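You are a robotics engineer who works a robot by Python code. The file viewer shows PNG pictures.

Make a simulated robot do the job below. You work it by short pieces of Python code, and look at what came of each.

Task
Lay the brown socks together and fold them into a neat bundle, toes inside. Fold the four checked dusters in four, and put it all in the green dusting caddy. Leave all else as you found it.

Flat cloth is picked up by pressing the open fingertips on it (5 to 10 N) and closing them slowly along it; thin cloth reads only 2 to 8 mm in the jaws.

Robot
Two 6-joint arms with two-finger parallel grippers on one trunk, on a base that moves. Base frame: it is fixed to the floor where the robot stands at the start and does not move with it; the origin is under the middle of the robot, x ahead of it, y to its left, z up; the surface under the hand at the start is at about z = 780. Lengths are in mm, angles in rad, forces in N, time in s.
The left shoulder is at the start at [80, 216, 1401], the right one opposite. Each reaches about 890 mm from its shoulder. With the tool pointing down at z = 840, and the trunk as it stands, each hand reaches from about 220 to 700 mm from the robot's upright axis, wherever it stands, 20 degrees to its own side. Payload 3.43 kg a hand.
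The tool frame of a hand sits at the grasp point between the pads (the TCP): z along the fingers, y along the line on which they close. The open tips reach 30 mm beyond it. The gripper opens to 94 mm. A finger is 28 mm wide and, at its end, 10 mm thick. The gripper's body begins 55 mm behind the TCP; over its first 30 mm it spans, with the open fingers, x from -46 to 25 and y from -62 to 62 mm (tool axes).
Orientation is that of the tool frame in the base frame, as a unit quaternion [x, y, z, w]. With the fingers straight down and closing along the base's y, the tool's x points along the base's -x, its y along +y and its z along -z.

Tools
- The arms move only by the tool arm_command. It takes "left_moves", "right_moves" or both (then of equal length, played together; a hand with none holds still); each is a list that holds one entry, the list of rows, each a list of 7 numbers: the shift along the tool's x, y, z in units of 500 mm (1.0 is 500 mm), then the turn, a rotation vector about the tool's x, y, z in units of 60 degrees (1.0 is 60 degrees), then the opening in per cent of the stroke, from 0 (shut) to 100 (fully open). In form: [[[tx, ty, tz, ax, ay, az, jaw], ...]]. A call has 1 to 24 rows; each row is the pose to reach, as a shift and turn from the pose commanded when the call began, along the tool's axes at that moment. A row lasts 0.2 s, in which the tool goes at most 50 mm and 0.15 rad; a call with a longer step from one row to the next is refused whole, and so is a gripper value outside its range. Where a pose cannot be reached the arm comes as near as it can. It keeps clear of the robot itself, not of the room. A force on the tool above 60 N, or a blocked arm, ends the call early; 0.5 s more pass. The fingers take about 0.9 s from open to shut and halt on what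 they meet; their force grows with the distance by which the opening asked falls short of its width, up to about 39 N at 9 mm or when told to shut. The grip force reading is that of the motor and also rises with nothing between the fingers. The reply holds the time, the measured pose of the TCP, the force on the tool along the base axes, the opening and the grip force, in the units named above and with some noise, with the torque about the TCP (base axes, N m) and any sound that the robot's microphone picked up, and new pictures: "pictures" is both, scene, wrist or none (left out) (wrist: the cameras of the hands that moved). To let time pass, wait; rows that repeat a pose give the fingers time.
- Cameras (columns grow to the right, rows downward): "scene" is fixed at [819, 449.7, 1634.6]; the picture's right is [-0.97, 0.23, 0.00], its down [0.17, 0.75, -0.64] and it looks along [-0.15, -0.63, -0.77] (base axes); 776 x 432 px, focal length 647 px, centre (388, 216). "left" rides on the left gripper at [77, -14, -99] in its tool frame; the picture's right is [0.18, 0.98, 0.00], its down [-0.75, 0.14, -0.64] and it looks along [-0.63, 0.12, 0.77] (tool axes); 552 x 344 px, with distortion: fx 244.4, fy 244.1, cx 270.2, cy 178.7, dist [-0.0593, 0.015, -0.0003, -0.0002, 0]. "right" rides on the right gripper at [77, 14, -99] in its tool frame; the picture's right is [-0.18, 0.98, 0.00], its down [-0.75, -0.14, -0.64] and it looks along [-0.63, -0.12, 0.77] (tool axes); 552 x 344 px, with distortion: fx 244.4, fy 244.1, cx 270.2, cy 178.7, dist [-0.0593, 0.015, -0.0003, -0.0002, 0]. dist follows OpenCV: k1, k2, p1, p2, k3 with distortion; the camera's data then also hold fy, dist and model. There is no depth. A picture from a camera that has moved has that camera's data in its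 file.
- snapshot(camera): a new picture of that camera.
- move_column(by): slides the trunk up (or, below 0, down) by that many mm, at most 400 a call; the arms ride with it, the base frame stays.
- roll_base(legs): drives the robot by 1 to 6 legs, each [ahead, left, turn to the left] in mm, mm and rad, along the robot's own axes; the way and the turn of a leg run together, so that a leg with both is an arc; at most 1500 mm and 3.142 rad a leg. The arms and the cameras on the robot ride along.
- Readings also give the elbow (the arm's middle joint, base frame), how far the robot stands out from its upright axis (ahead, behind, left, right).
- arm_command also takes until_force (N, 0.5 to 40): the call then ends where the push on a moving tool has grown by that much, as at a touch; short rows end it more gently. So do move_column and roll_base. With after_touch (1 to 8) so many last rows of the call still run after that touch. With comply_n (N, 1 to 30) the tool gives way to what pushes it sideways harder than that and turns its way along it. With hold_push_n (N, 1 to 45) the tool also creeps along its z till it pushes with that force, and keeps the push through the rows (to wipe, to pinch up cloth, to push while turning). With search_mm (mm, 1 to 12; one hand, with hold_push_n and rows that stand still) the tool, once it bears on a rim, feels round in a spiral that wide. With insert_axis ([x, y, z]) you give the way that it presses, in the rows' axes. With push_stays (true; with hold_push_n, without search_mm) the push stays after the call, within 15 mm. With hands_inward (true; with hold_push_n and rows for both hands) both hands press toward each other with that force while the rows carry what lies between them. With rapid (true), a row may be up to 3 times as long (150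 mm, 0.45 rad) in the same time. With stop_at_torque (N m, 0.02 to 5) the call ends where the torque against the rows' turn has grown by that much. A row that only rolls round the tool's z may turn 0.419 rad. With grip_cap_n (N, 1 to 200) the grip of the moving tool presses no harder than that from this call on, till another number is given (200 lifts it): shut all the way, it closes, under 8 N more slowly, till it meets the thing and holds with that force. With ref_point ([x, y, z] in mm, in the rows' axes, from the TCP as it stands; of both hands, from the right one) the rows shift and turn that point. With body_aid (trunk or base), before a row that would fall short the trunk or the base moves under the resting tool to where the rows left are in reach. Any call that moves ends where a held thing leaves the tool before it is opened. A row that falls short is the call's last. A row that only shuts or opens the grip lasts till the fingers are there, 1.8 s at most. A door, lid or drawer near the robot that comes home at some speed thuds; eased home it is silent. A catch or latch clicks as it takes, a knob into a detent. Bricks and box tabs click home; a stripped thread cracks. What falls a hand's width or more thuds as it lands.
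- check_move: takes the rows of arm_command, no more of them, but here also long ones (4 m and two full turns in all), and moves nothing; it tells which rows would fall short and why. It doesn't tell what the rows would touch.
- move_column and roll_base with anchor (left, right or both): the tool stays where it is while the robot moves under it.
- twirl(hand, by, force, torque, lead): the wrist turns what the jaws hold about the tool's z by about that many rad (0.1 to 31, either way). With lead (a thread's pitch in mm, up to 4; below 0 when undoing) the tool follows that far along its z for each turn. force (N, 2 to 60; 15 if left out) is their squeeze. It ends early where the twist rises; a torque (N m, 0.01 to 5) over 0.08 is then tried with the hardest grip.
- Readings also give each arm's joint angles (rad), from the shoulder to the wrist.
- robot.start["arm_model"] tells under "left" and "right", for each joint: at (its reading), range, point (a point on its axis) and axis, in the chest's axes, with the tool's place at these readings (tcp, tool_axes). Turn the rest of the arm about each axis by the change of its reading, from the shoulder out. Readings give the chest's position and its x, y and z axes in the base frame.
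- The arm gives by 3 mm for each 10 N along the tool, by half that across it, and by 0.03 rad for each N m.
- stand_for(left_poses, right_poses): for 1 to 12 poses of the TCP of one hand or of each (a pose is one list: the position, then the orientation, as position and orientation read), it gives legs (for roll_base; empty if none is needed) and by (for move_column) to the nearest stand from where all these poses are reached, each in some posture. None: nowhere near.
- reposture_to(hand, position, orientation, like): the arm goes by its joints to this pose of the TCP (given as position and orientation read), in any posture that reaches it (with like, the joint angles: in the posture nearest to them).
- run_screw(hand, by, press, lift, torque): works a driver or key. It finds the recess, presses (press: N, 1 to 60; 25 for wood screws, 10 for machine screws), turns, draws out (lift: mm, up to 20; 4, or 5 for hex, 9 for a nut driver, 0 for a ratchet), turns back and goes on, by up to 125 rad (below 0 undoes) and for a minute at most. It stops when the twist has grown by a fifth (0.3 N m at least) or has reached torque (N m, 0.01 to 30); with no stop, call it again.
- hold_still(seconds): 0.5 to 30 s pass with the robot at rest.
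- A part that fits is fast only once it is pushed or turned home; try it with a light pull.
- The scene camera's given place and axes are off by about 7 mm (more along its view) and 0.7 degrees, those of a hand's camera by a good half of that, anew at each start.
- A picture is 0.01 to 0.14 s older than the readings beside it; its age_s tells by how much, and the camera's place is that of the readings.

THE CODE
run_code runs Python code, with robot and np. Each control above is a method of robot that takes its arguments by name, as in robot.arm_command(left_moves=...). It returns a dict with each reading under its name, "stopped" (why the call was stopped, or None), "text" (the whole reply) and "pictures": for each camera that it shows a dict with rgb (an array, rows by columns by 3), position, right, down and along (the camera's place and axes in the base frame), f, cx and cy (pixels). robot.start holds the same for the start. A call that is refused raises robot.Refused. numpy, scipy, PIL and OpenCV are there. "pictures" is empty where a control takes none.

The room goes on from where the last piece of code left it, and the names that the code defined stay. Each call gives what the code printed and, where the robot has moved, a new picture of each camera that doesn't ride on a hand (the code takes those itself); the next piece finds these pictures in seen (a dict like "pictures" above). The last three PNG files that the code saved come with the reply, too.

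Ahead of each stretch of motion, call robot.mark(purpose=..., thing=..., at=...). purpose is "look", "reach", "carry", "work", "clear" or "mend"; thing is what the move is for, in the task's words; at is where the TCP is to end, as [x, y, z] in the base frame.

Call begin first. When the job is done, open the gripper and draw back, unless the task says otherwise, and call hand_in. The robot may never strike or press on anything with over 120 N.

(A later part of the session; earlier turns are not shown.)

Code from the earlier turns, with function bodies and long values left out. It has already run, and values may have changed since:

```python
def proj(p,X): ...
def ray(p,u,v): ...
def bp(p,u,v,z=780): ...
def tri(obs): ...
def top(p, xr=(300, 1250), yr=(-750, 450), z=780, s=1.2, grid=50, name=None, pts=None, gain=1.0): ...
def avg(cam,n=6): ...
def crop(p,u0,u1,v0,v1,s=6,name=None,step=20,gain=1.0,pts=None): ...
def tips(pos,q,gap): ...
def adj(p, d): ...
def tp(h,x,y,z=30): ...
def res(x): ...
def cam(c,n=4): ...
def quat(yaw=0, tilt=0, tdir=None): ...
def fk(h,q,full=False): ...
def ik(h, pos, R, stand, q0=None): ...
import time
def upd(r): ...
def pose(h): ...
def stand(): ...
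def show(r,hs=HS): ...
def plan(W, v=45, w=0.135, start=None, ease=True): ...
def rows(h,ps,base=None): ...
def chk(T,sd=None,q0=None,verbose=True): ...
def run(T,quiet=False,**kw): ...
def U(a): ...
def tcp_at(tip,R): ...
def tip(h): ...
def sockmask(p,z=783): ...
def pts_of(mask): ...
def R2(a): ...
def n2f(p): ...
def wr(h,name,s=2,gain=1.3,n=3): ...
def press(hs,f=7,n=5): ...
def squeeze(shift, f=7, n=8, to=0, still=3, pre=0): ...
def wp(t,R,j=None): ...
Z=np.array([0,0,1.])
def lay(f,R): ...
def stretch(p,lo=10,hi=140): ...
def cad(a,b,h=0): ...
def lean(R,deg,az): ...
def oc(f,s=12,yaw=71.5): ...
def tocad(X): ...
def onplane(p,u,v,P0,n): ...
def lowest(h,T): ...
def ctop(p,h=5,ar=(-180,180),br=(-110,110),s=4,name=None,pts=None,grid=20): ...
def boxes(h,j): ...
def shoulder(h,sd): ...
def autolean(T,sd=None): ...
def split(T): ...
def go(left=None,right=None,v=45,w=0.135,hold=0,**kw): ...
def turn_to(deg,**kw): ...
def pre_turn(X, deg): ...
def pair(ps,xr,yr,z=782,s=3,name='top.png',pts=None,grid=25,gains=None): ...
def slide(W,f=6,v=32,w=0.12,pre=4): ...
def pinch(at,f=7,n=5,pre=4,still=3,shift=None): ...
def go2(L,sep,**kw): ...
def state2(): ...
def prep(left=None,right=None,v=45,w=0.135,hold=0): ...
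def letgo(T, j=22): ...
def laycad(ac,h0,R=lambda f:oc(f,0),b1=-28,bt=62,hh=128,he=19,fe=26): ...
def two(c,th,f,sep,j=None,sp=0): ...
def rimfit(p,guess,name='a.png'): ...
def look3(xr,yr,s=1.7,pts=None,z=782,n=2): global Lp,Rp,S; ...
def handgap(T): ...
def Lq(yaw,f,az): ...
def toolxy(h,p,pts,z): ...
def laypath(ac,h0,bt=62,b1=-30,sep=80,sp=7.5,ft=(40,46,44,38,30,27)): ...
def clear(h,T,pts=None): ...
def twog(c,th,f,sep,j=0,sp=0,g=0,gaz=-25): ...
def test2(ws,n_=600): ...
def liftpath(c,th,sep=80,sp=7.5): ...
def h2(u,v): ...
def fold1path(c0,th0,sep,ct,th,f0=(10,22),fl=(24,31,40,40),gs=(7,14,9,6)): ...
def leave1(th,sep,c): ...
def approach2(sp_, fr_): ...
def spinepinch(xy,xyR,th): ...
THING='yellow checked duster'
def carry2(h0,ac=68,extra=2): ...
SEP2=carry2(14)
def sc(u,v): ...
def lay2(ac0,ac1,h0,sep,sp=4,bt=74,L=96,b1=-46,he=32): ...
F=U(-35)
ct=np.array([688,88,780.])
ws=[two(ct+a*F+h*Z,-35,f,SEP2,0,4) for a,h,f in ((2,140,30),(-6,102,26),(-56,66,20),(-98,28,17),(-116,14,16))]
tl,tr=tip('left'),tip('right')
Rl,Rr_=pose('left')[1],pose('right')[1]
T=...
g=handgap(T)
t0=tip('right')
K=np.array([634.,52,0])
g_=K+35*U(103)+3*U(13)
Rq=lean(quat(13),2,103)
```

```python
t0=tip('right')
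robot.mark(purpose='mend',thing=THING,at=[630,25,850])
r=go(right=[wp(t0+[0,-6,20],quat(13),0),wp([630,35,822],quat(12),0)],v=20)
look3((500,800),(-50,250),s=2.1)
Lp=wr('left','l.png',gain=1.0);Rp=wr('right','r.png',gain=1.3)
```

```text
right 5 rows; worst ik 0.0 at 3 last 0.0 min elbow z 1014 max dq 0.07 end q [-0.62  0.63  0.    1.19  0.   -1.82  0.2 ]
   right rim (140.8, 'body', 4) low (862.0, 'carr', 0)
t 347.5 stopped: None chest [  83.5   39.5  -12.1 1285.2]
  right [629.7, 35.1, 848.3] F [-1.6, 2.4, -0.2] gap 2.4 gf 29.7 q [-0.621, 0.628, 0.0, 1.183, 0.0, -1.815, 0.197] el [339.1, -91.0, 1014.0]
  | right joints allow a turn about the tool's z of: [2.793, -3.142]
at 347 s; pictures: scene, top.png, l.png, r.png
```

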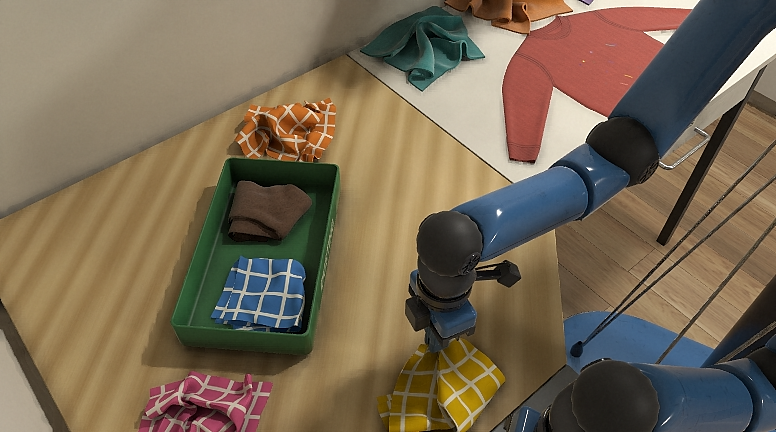

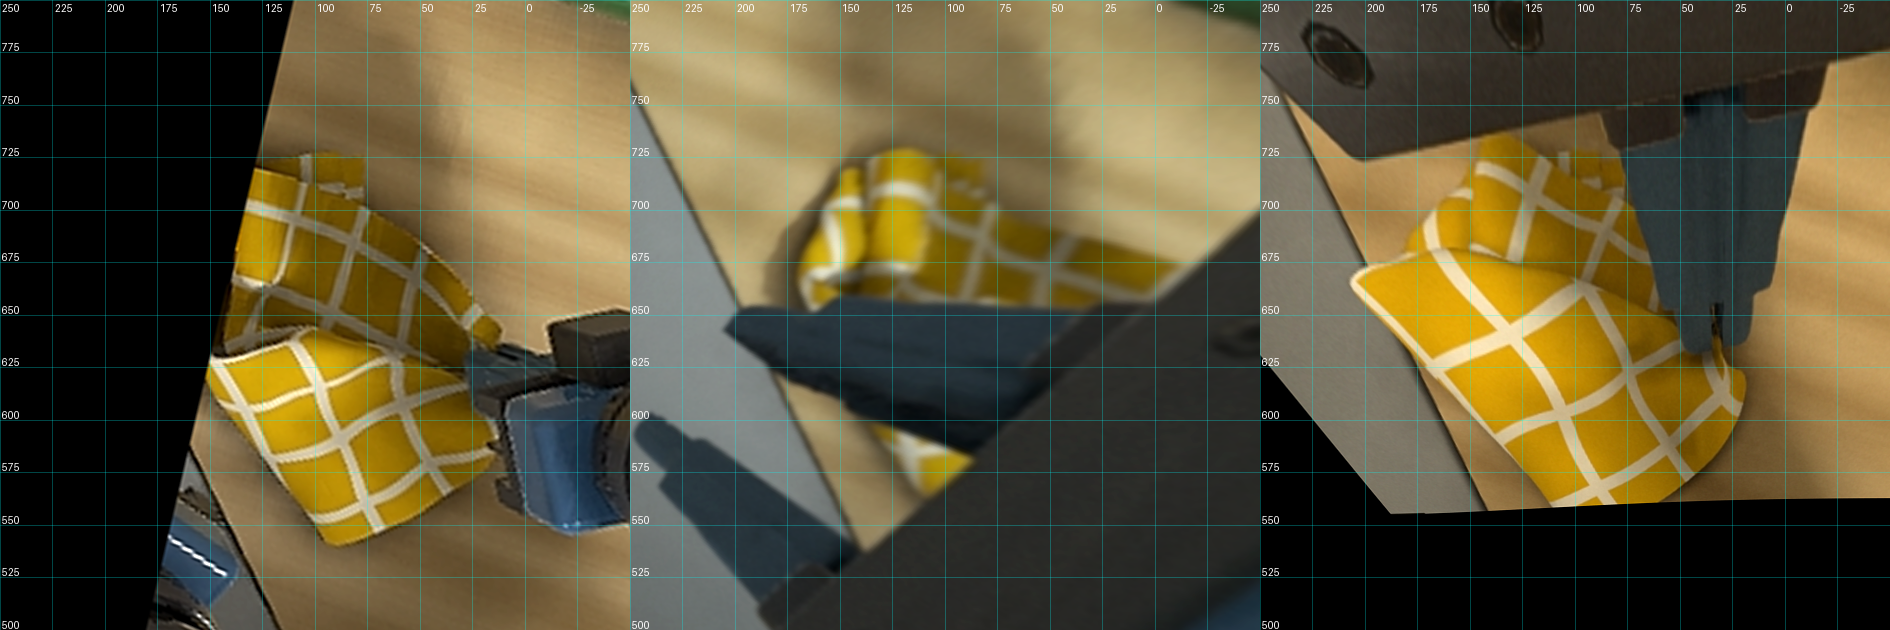

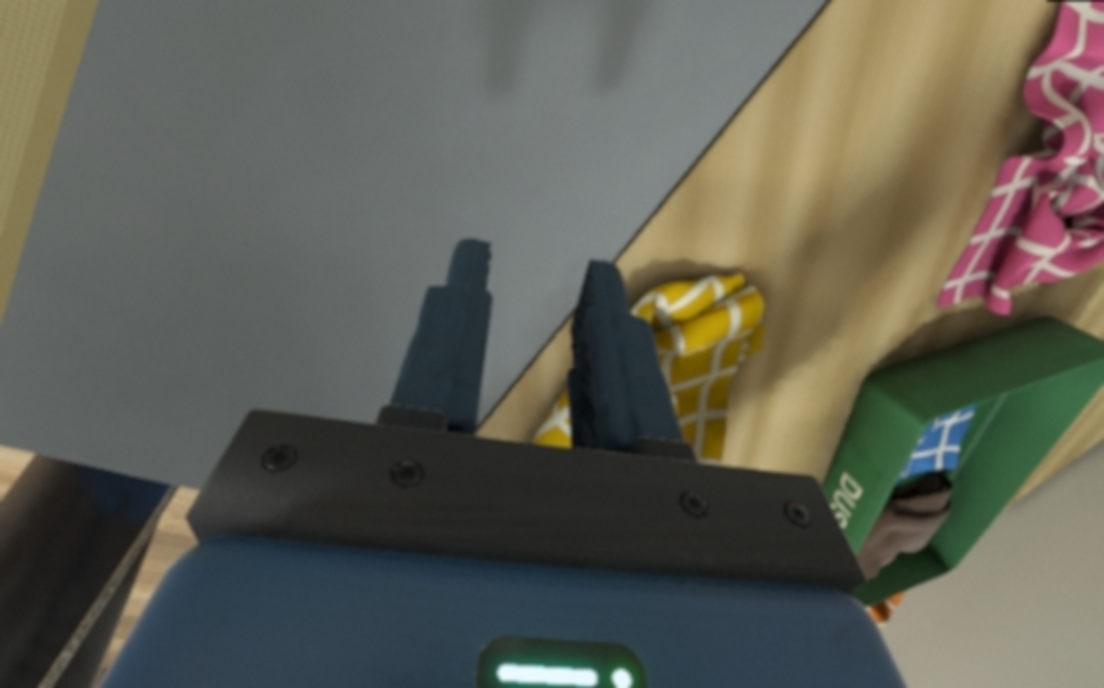

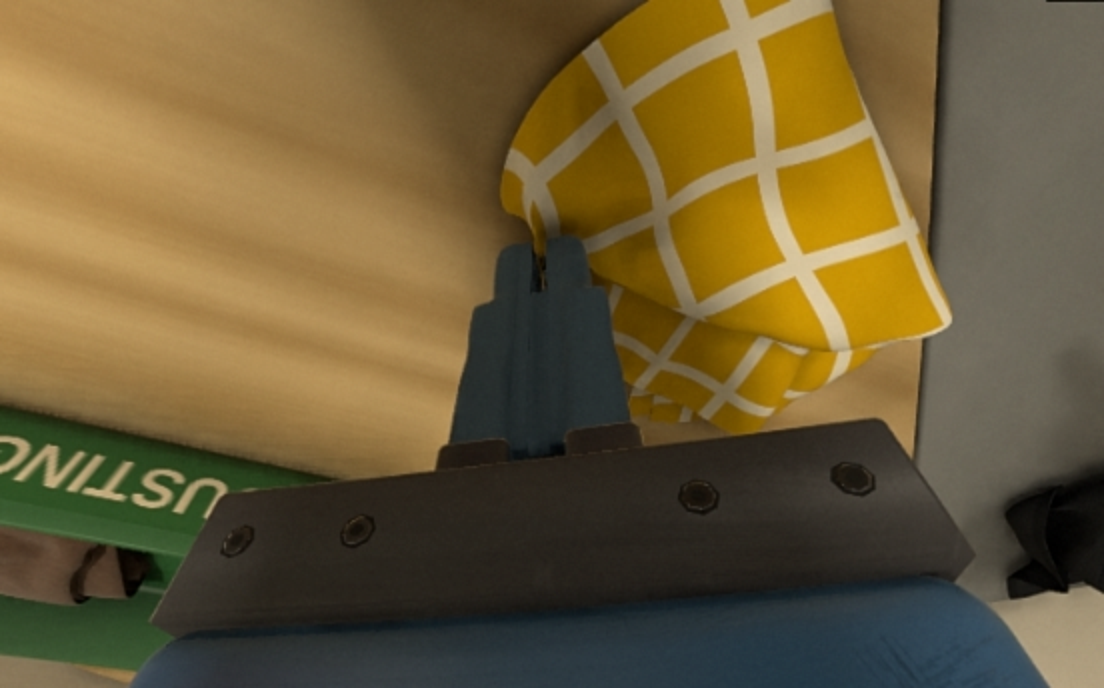

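```python
robot.mark(purpose='mend',thing=THING,at=[520,-300,822])
r=go(right=[wp([615,-60,815],quat(4),0),wp([565,-190,802],quat(-8),0),wp([528,-290,792],quat(-14),0)],v=28)
S=cam('scene',4);top(S,(350,850),(-400,150),z=782,s=1.8,name='top.png',gain=1.2,grid=25);Lp=wr('left','l.png',gain=1.0);Rp=wr('right','r.png',gain=1.2)
```

```text
right 14 rows; worst ik 0.0 at 6 last 0.0 min elbow z 940 max dq 0.07 end q [ 0.03  0.22  0.    1.74 -0.   -1.96  0.  ]
   right rim (122.4, 'back', 5) low (860.0, 'carr', 13)
t 350.6 stopped: None chest [  83.5   39.6  -12.1 1285.2]
  right [527.6, -290.3, 822.0] F [0.1, 0.6, 0.8] gap 2.4 gf 30.1 q [0.033, 0.222, 0.0, 1.742, -0.002, -1.963, 0.0] el [229.0, -216.0, 940.0]
  | right joints allow a turn about the tool's z of: [2.967, -2.967]
at 351 s; pictures: scene, top.png, l.png, r.png
```

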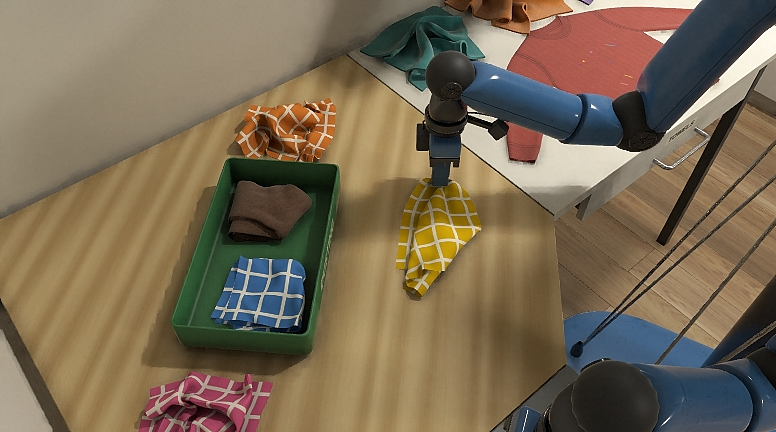

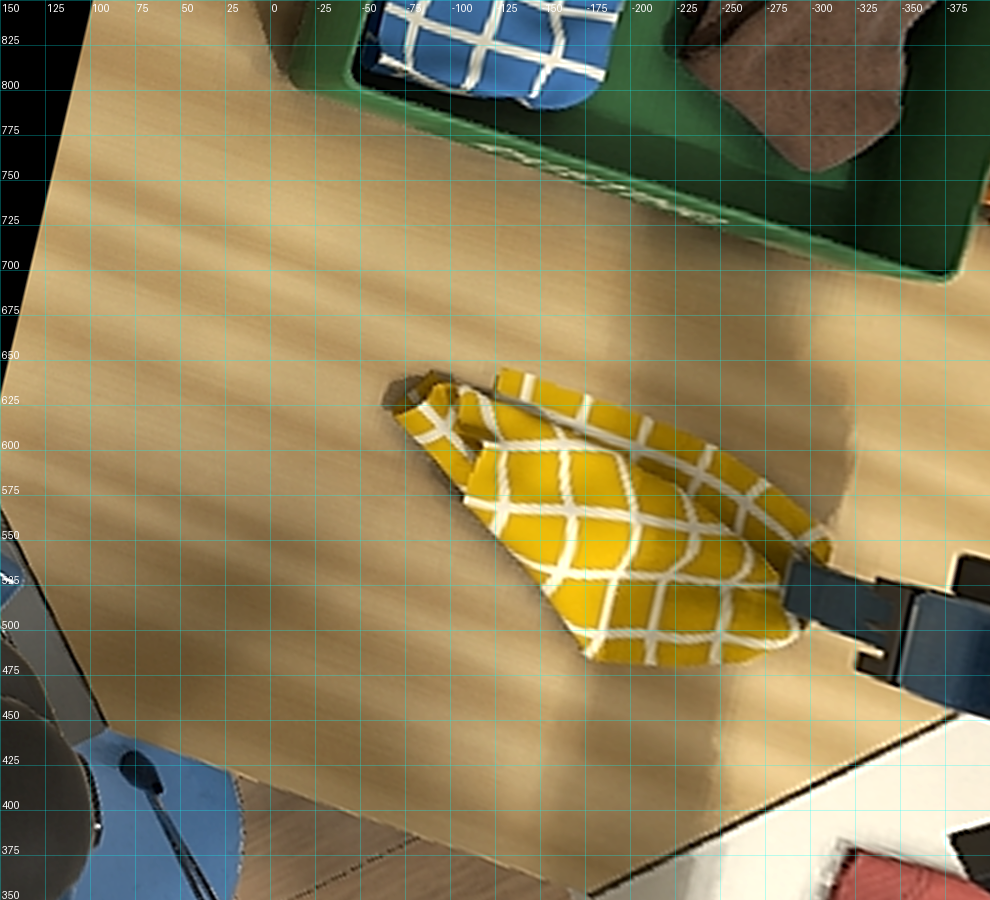

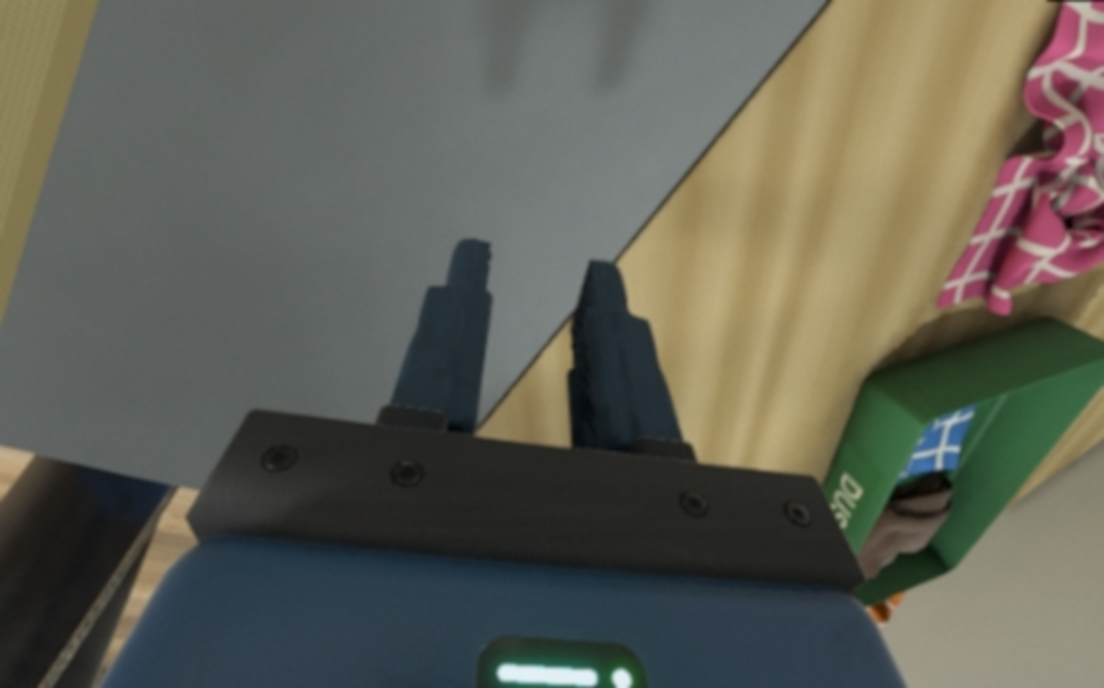

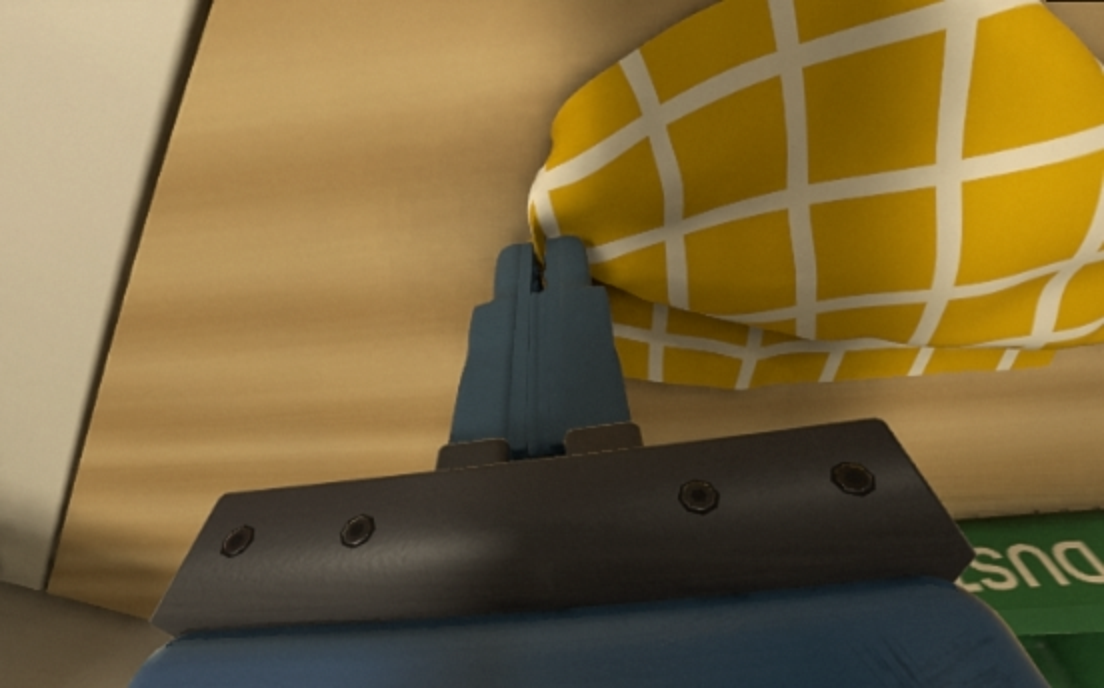

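```python
S=cam('scene',6);crop(S,380,500,160,310,s=7,name='s.png',step=0,gain=1.1)
Rp=cam('right',5);crop(Rp,230,350,40,200,s=6,name='r.png',step=0,gain=1.7)
top(S,(460,680),(-340,-50),z=783,s=3.5,name='top.png',gain=1.1,grid=20)
```

```text
at 351 s; pictures: s.png, r.png, top.png
```

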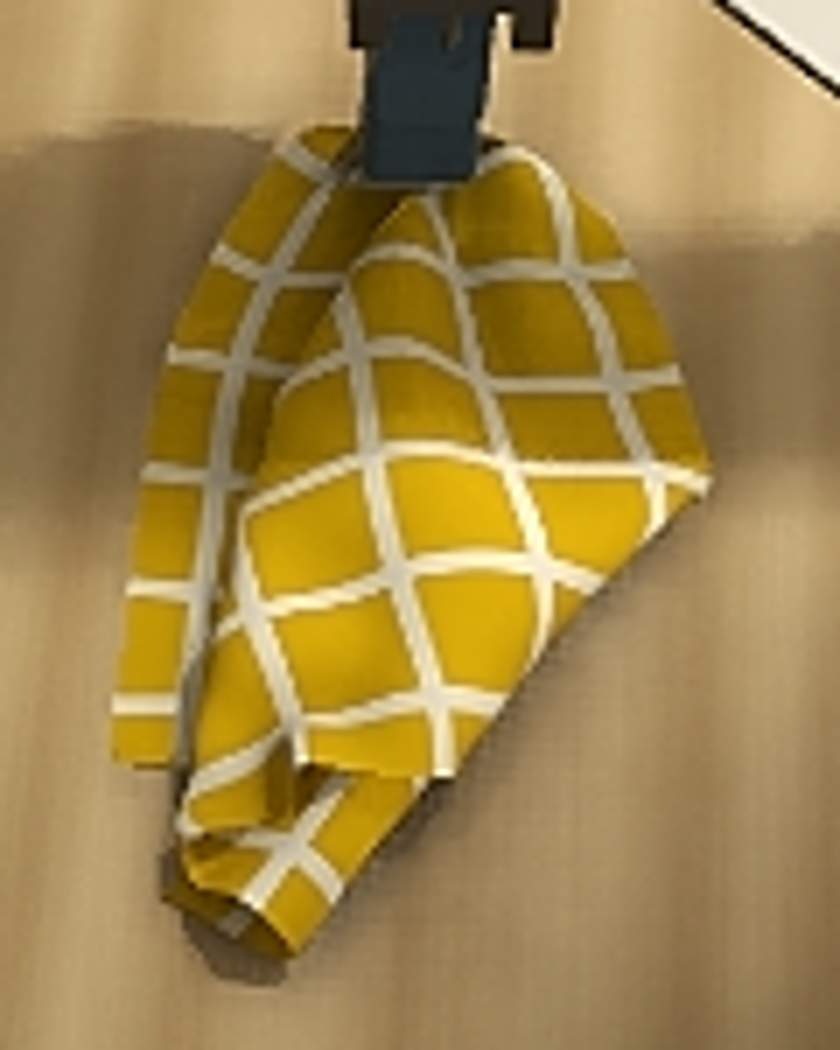

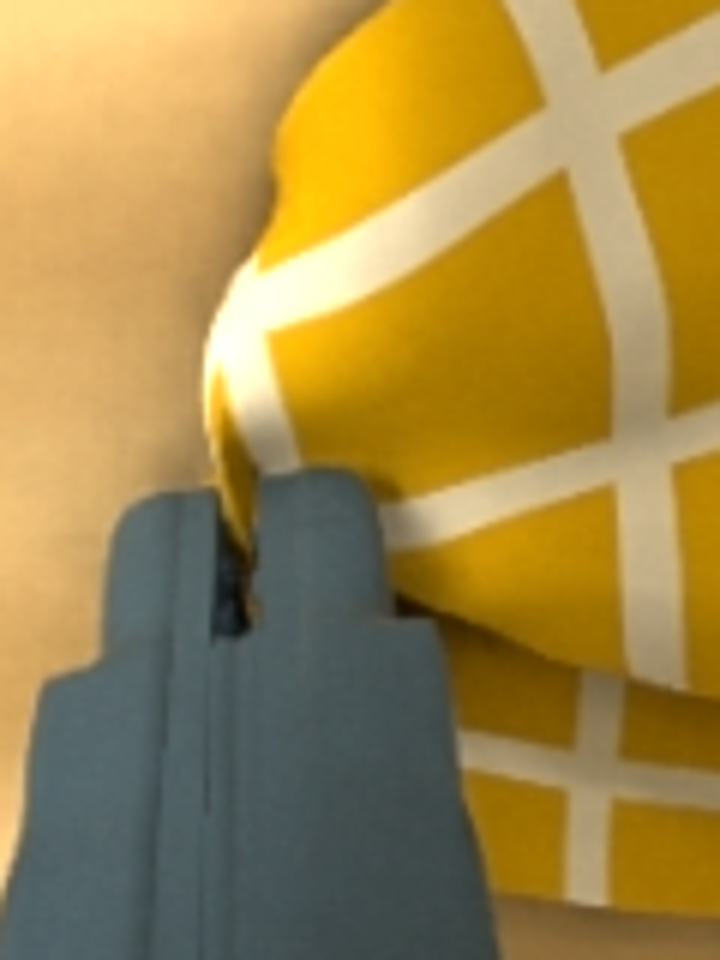

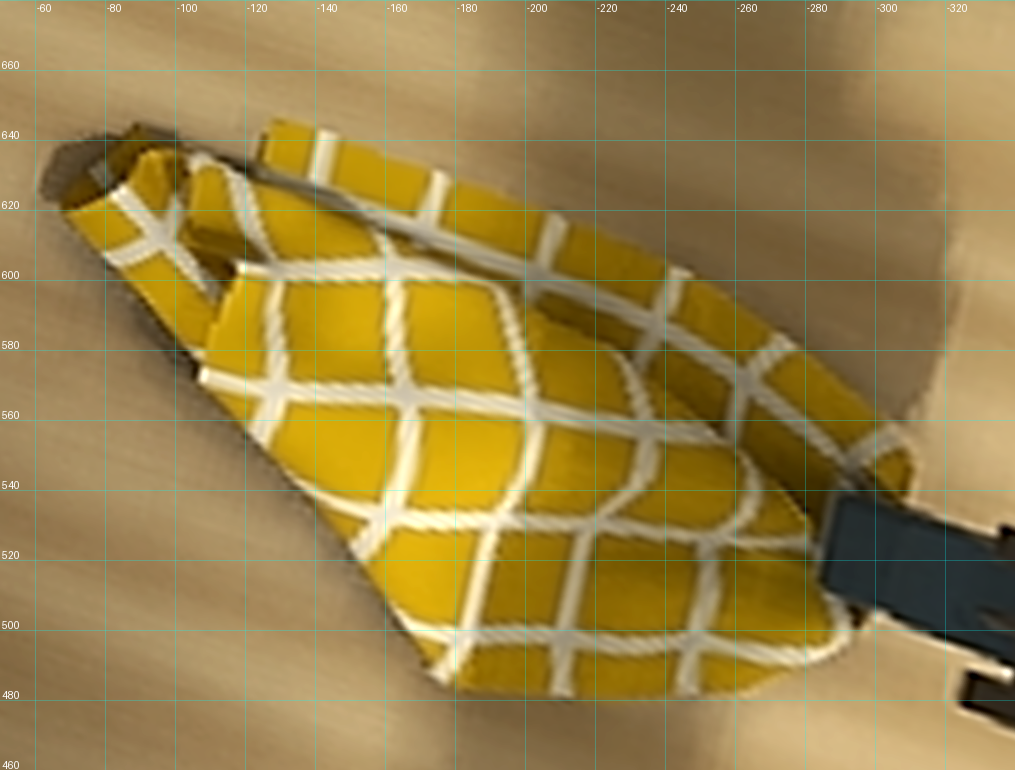

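```python
g_=np.array([633.5,-155,0.])
robot.mark(purpose='mend',thing=THING,at=list(map(float,g_+825*Z)))
T=prep(left=[wp([640,40,865],lean(quat(-70),10,-20),38),(g_+[6,12,868],quat(-22),40),(g_+[2,0,832],quat(-17),40)],v=[50,45,25],w=0.145)
T2={'left':T['left'],'right':[(*pose('right'),0)]*len(T['left'])}; print(handgap(T2))
r=run(T)
Lp=wr('left','l.png',gain=1.0)
top(Lp,(580,680),(-210,-90),z=782,s=7,name='top.png',gain=1.1,grid=10,pts=[g_])
```

```text
left 16 rows; worst ik 0.0 at 4 last 0.0 min elbow z 928 max dq 0.21 end q [-0.53  0.69  0.    1.02  0.   -1.71  0.44]
   left rim (79.4, 'back', 15) low (870.0, 'carr', 15)
(38.5, 'body', 15)
t 354.5 stopped: None chest [  83.4   39.6  -12.1 1285.2]
  left [636.6, -154.8, 831.9] F [0.5, -2.1, 0.7] gap 38.4 gf 0.1 q [-0.524, 0.693, 0.0, 1.016, 0.0, -1.709, 0.442] el [399.0, 59.0, 1030.0]
  | left joints allow a turn about the tool's z of: [3.316, -2.443]
at 354 s; pictures: scene, l.png, top.png
```

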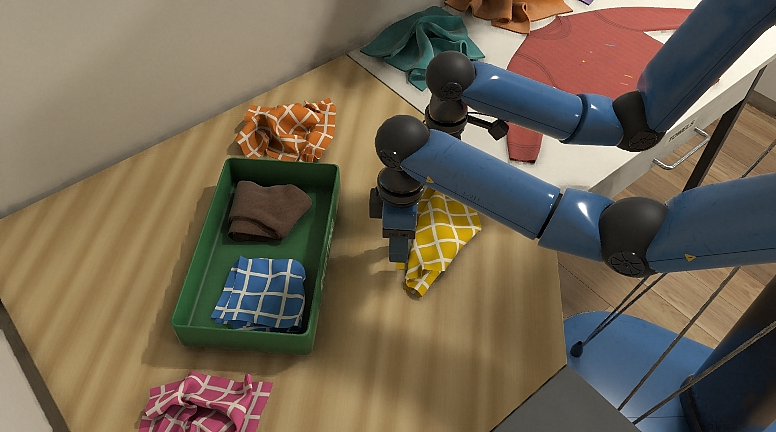

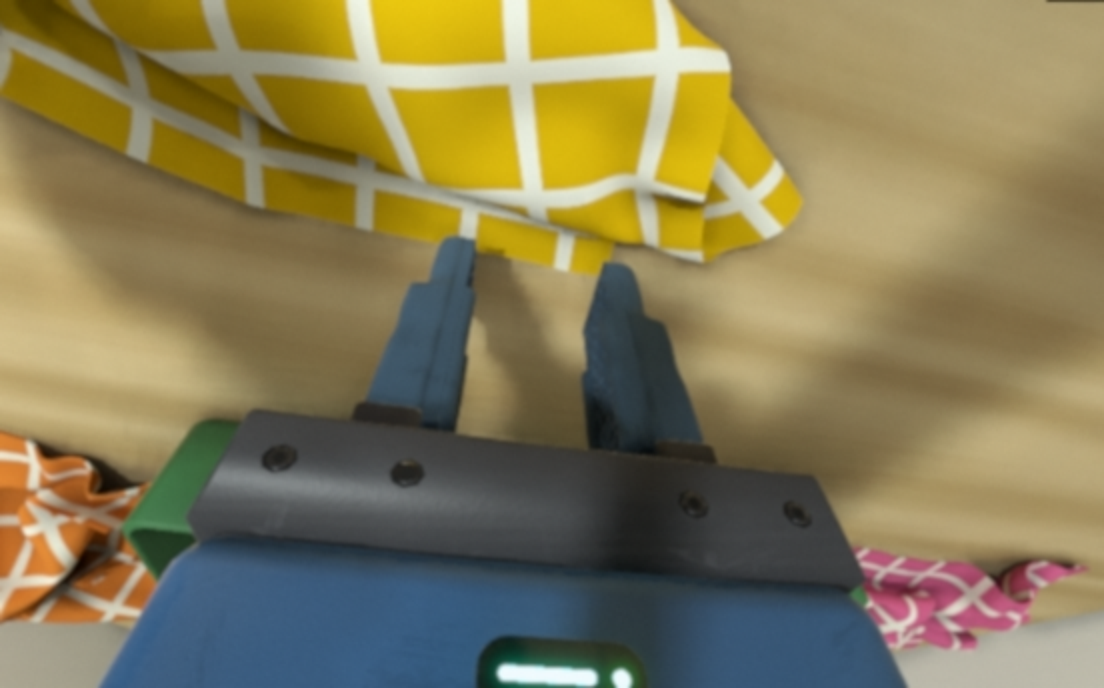

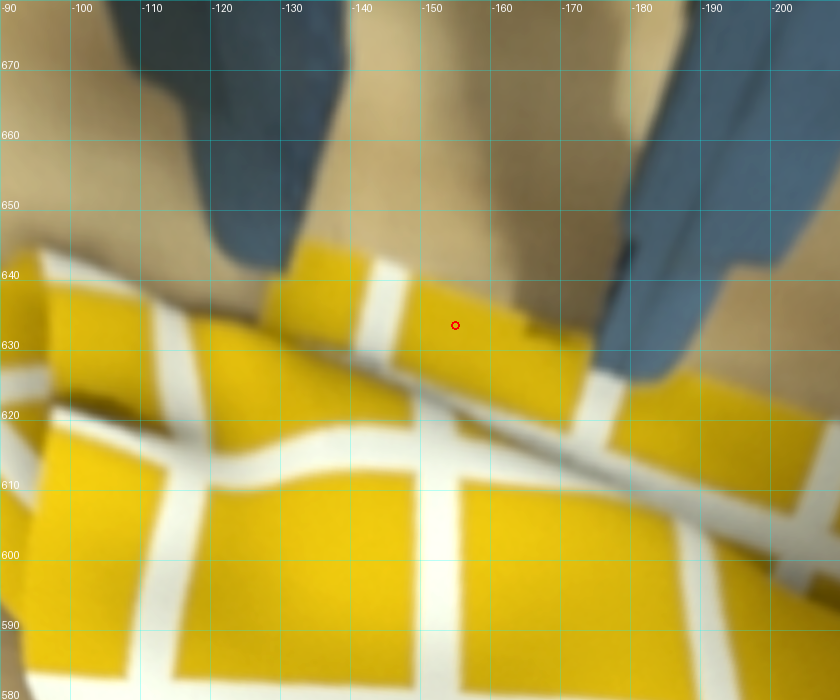

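```python
g_=np.array([633.2,-157.5,0.])
robot.mark(purpose='mend',thing=THING,at=list(map(float,g_+812*Z)))
r=go(left=[(g_+818*Z,quat(-21),39)],v=20)
r=pinch({'left':g_+815*Z},f=7,n=4,pre=3,still=4)
Lp=wr('left','l.png',gain=1.0)
```

```text
left 2 rows; worst ik 0.0 at 0 last 0.0 min elbow z 1030 max dq 0.03 end q [-0.53  0.69  0.    0.98  0.   -1.67  0.38]
   left rim (73.7, 'back', 1) low (856.0, 'carr', 1)
t 355.4 stopped: None chest [  83.6   39.3  -12.1 1285.2]
  left [633.6, -157.5, 818.1] F [1.1, -0.9, -0.3] gap 38.4 gf 0.0 q [-0.531, 0.691, 0.0, 0.977, 0.0, -1.669, 0.374] el [398.0, 58.0, 1030.0]
  | left joints allow a turn about the tool's z of: [3.316, -2.618]
t 363.1 stopped: None chest [  82.6   39.6  -12.1 1285.2]
  left [633.0, -159.0, 811.4] F [-1.7, -3.8, 6.9] gap 3.1 gf 8.0 q [-0.532, 0.695, 0.0, 0.946, 0.003, -1.641, 0.374] el [399.0, 58.0, 1031.0]
  | left joints allow a turn about the tool's z of: [3.316, -2.618]
at 363 s; pictures: scene, l.png
```

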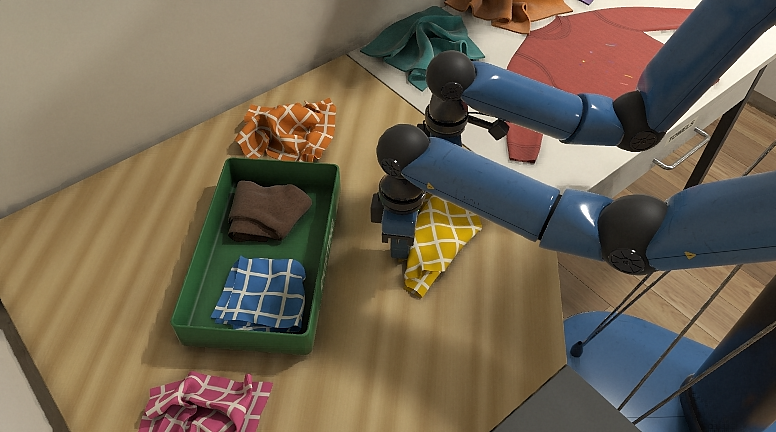

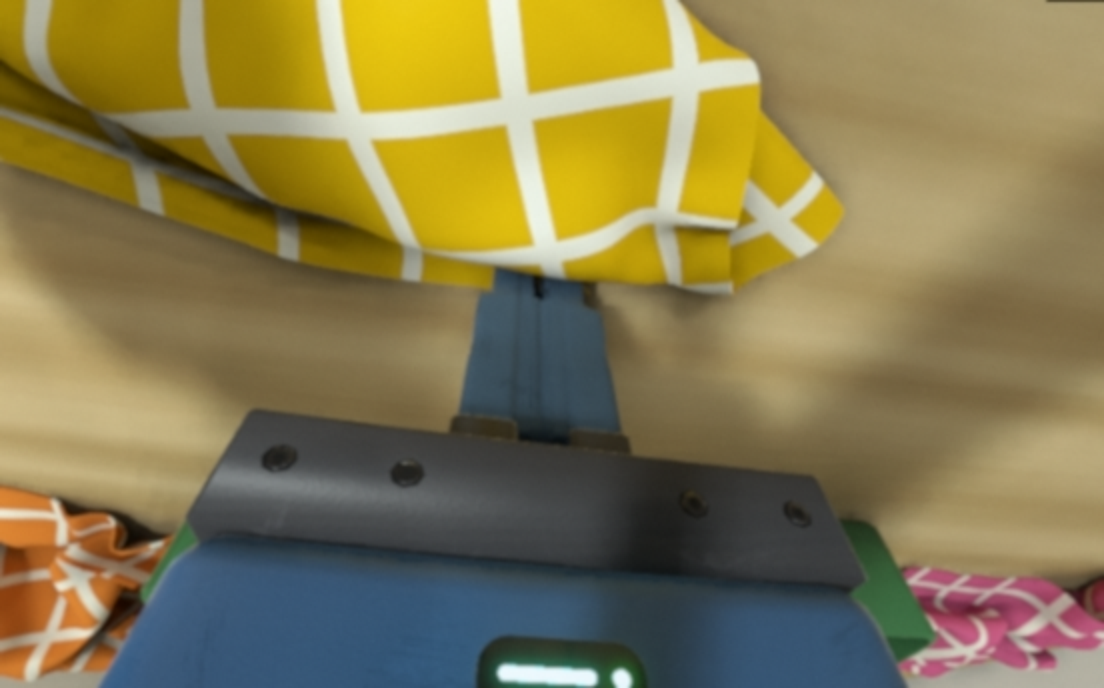

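```python
def pe(c,th,f,sep=163,dz=0,db=0,j=0,taz=None):
    c=np.array(c,float); az=th+22 if taz is None else taz
    return wp(c+sep/2*U(th+90),lean(quat(th),f,az),j),wp(c-sep/2*U(th+90)-dz*Z-db*U(th),lean(quat(th+40),f,az),j)
print(state2())
robot.mark(purpose='mend',thing=THING,at=[625,-185,1065])
ws=[pe([578,-212,845],-38,8,165),pe([590,-195,945],-42,24,163,10),pe([625,-185,1045],-45,42,162,20)]
ws[0]=(wp([630,-150,845],lean(quat(-28),8,-16),0),wp([528,-277,845],lean(quat(-10),8,-16),0))
print(test2(ws))
T=prep(left=[w[0] for w in ws],right=[w[1] for w in ws],v=32,w=0.115)
r=run(T); time.sleep(1.0)
Lp=wr('left','l.png',gain=1.1);Rp=wr('right','r.png',gain=1.3);S=cam('scene',3);crop(S,300,540,60,320,s=4,name='s.png',step=0,gain=1.2)
```

```text
(array([ 580.27, -224.08,  786.85]), np.float64(-39.05224798952514), np.float64(167.66652156447776))
((30.8, 'body', 2), (88.7, 'back', 0), (146.0, 'back', 0), 'every row is in reach')
right extra tilt [0. 2. 2. 2. 2. 2. 2. 0. 0. 0.]
left 10 rows; worst ik 0.0 at 5 last 0.0 min elbow z 989 max dq 0.17 end q [-0.52  0.55  0.    1.92 -0.22 -1.76 -0.17]
right 10 rows; worst ik 0.0 at 9 last 0.0 min elbow z 932 max dq 0.13 end q [-0.23  0.23  0.    2.4  -0.3  -1.93 -0.1 ]
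   left rim (83.5, 'back', 0) low (865.9, 'carr', 0)
   right rim (142.4, 'back', 0) low (873.5, 'carr', 0)
t 365.6 stopped: None chest [  83.6   39.3  -12.1 1285.2]
  left [663.4, -118.9, 1063.9] F [-0.6, -2.9, -1.2] gap 2.7 gf 7.5 q [-0.525, 0.538, 0.0, 1.925, -0.229, -1.754, -0.176] el [367.0, 88.0, 993.0]
  right [550.9, -234.7, 1046.6] F [-0.9, 0.2, -0.8] gap 2.4 gf 29.9 q [-0.234, 0.234, 0.0, 2.393, -0.298, -1.929, -0.096] el [236.0, -185.0, 941.0]
  | left joints allow a turn about the tool's z of: [2.793, -3.142] | right joints allow a turn about the tool's z of: [2.967, -2.793]
at 368 s; pictures: scene, l.png, r.png, s.png
```

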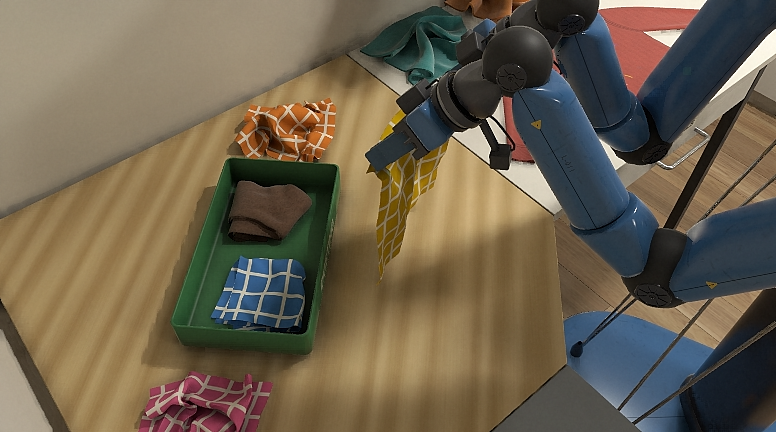

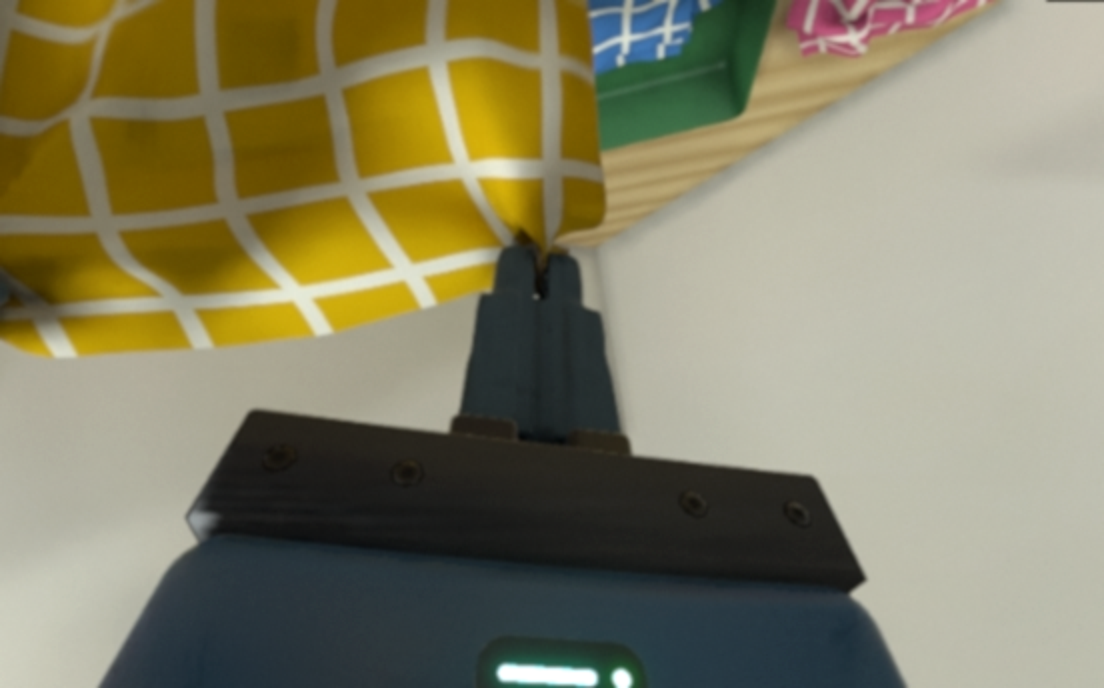

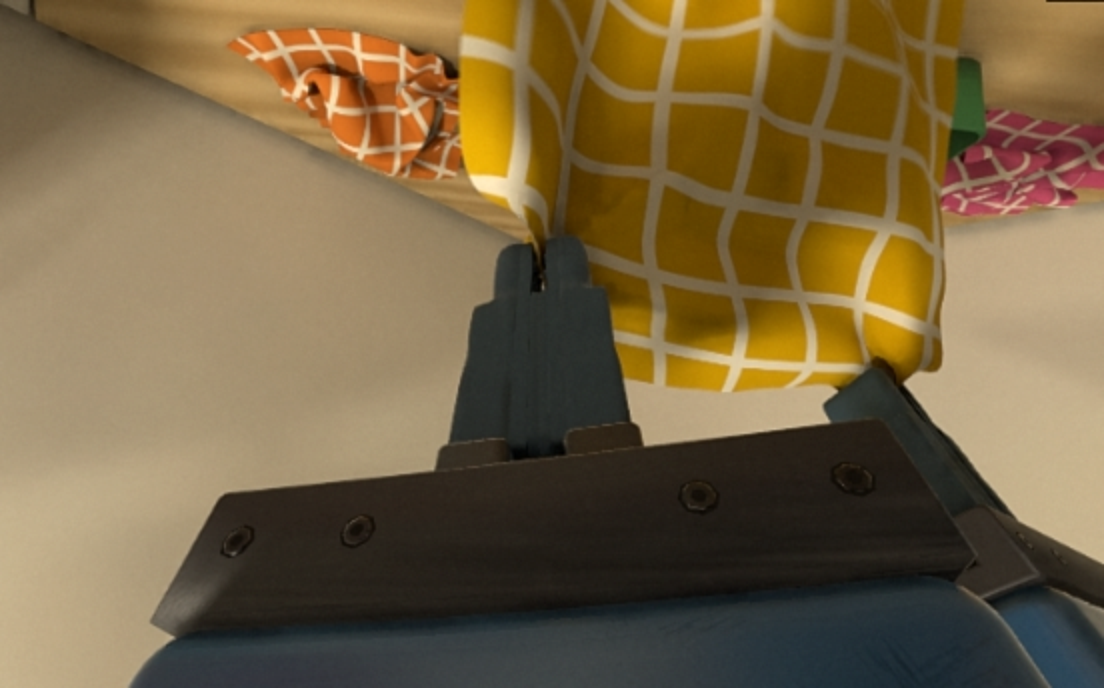

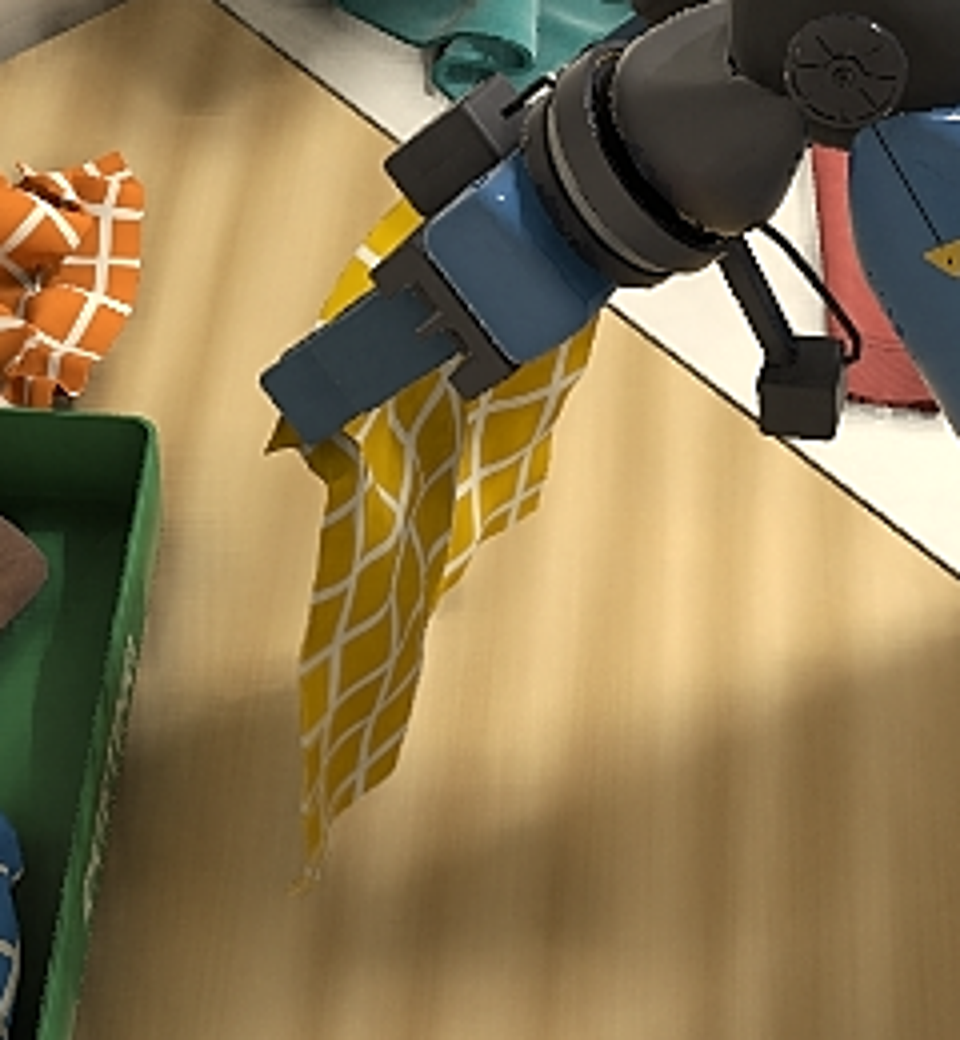

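```python
F=U(-45); ct=np.array([636,-196,780.])
robot.mark(purpose='work',thing=THING,at=[520,-80,915])
ws=[pe(ct+a*F+h*Z,-45,f,163,20) for a,h,f in ((0,255,42),(-10,228,40),(-72,176,36),(-128,130,32),(-152,112,30))]
print(test2(ws))
T=prep(left=[w[0] for w in ws],right=[w[1] for w in ws],v=26,w=0.115)
r=run(T); time.sleep(0.4)
S=cam('scene',4);top(S,(420,780),(-330,60),z=782,s=2.2,name='top.png',gain=1.2,grid=25);crop(S,320,560,120,360,s=4,name='s.png',step=0,gain=1.2)
Lp=wr('left','l.png',gain=1.1)
```

```text
((36.7, 'body', 0), (166.4, 'fing', 3), (200.1, 'fing', 1), 'every row is in reach')
left 10 rows; worst ik 0.0 at 6 last 0.0 min elbow z 929 max dq 0.06 end q [-0.47  0.11  0.    2.13 -0.14 -1.73 -0.16]
right 10 rows; worst ik 0.0 at 1 last 0.0 min elbow z 921 max dq 0.06 end q [-0.55 -0.15  0.    2.34 -0.35 -1.77  0.29]
   left rim (166.5, 'fing', 3) low (933.6, 'cam', 9)
   right rim (199.9, 'fing', 2) low (913.5, 'cam', 9)
t 371.0 stopped: None chest [  83.6   39.3  -12.1 1285.2]
  left [571.4, -25.4, 917.1] F [-1.2, -2.0, -1.8] gap 2.7 gf 7.0 q [-0.473, 0.105, 0.0, 2.129, -0.145, -1.724, -0.157] el [264.0, 187.0, 929.0]
  right [457.3, -140.8, 898.0] F [0.8, 0.3, 0.6] gap 2.4 gf 30.3 q [-0.555, -0.152, 0.0, 2.342, -0.36, -1.777, 0.288] el [99.0, -194.0, 922.0]
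  | left joints allow a turn about the tool's z of: [2.793, -3.142] | right joints allow a turn about the tool's z of: [2.618, -3.142]
at 371 s; pictures: scene, top.png, s.png, l.png
```

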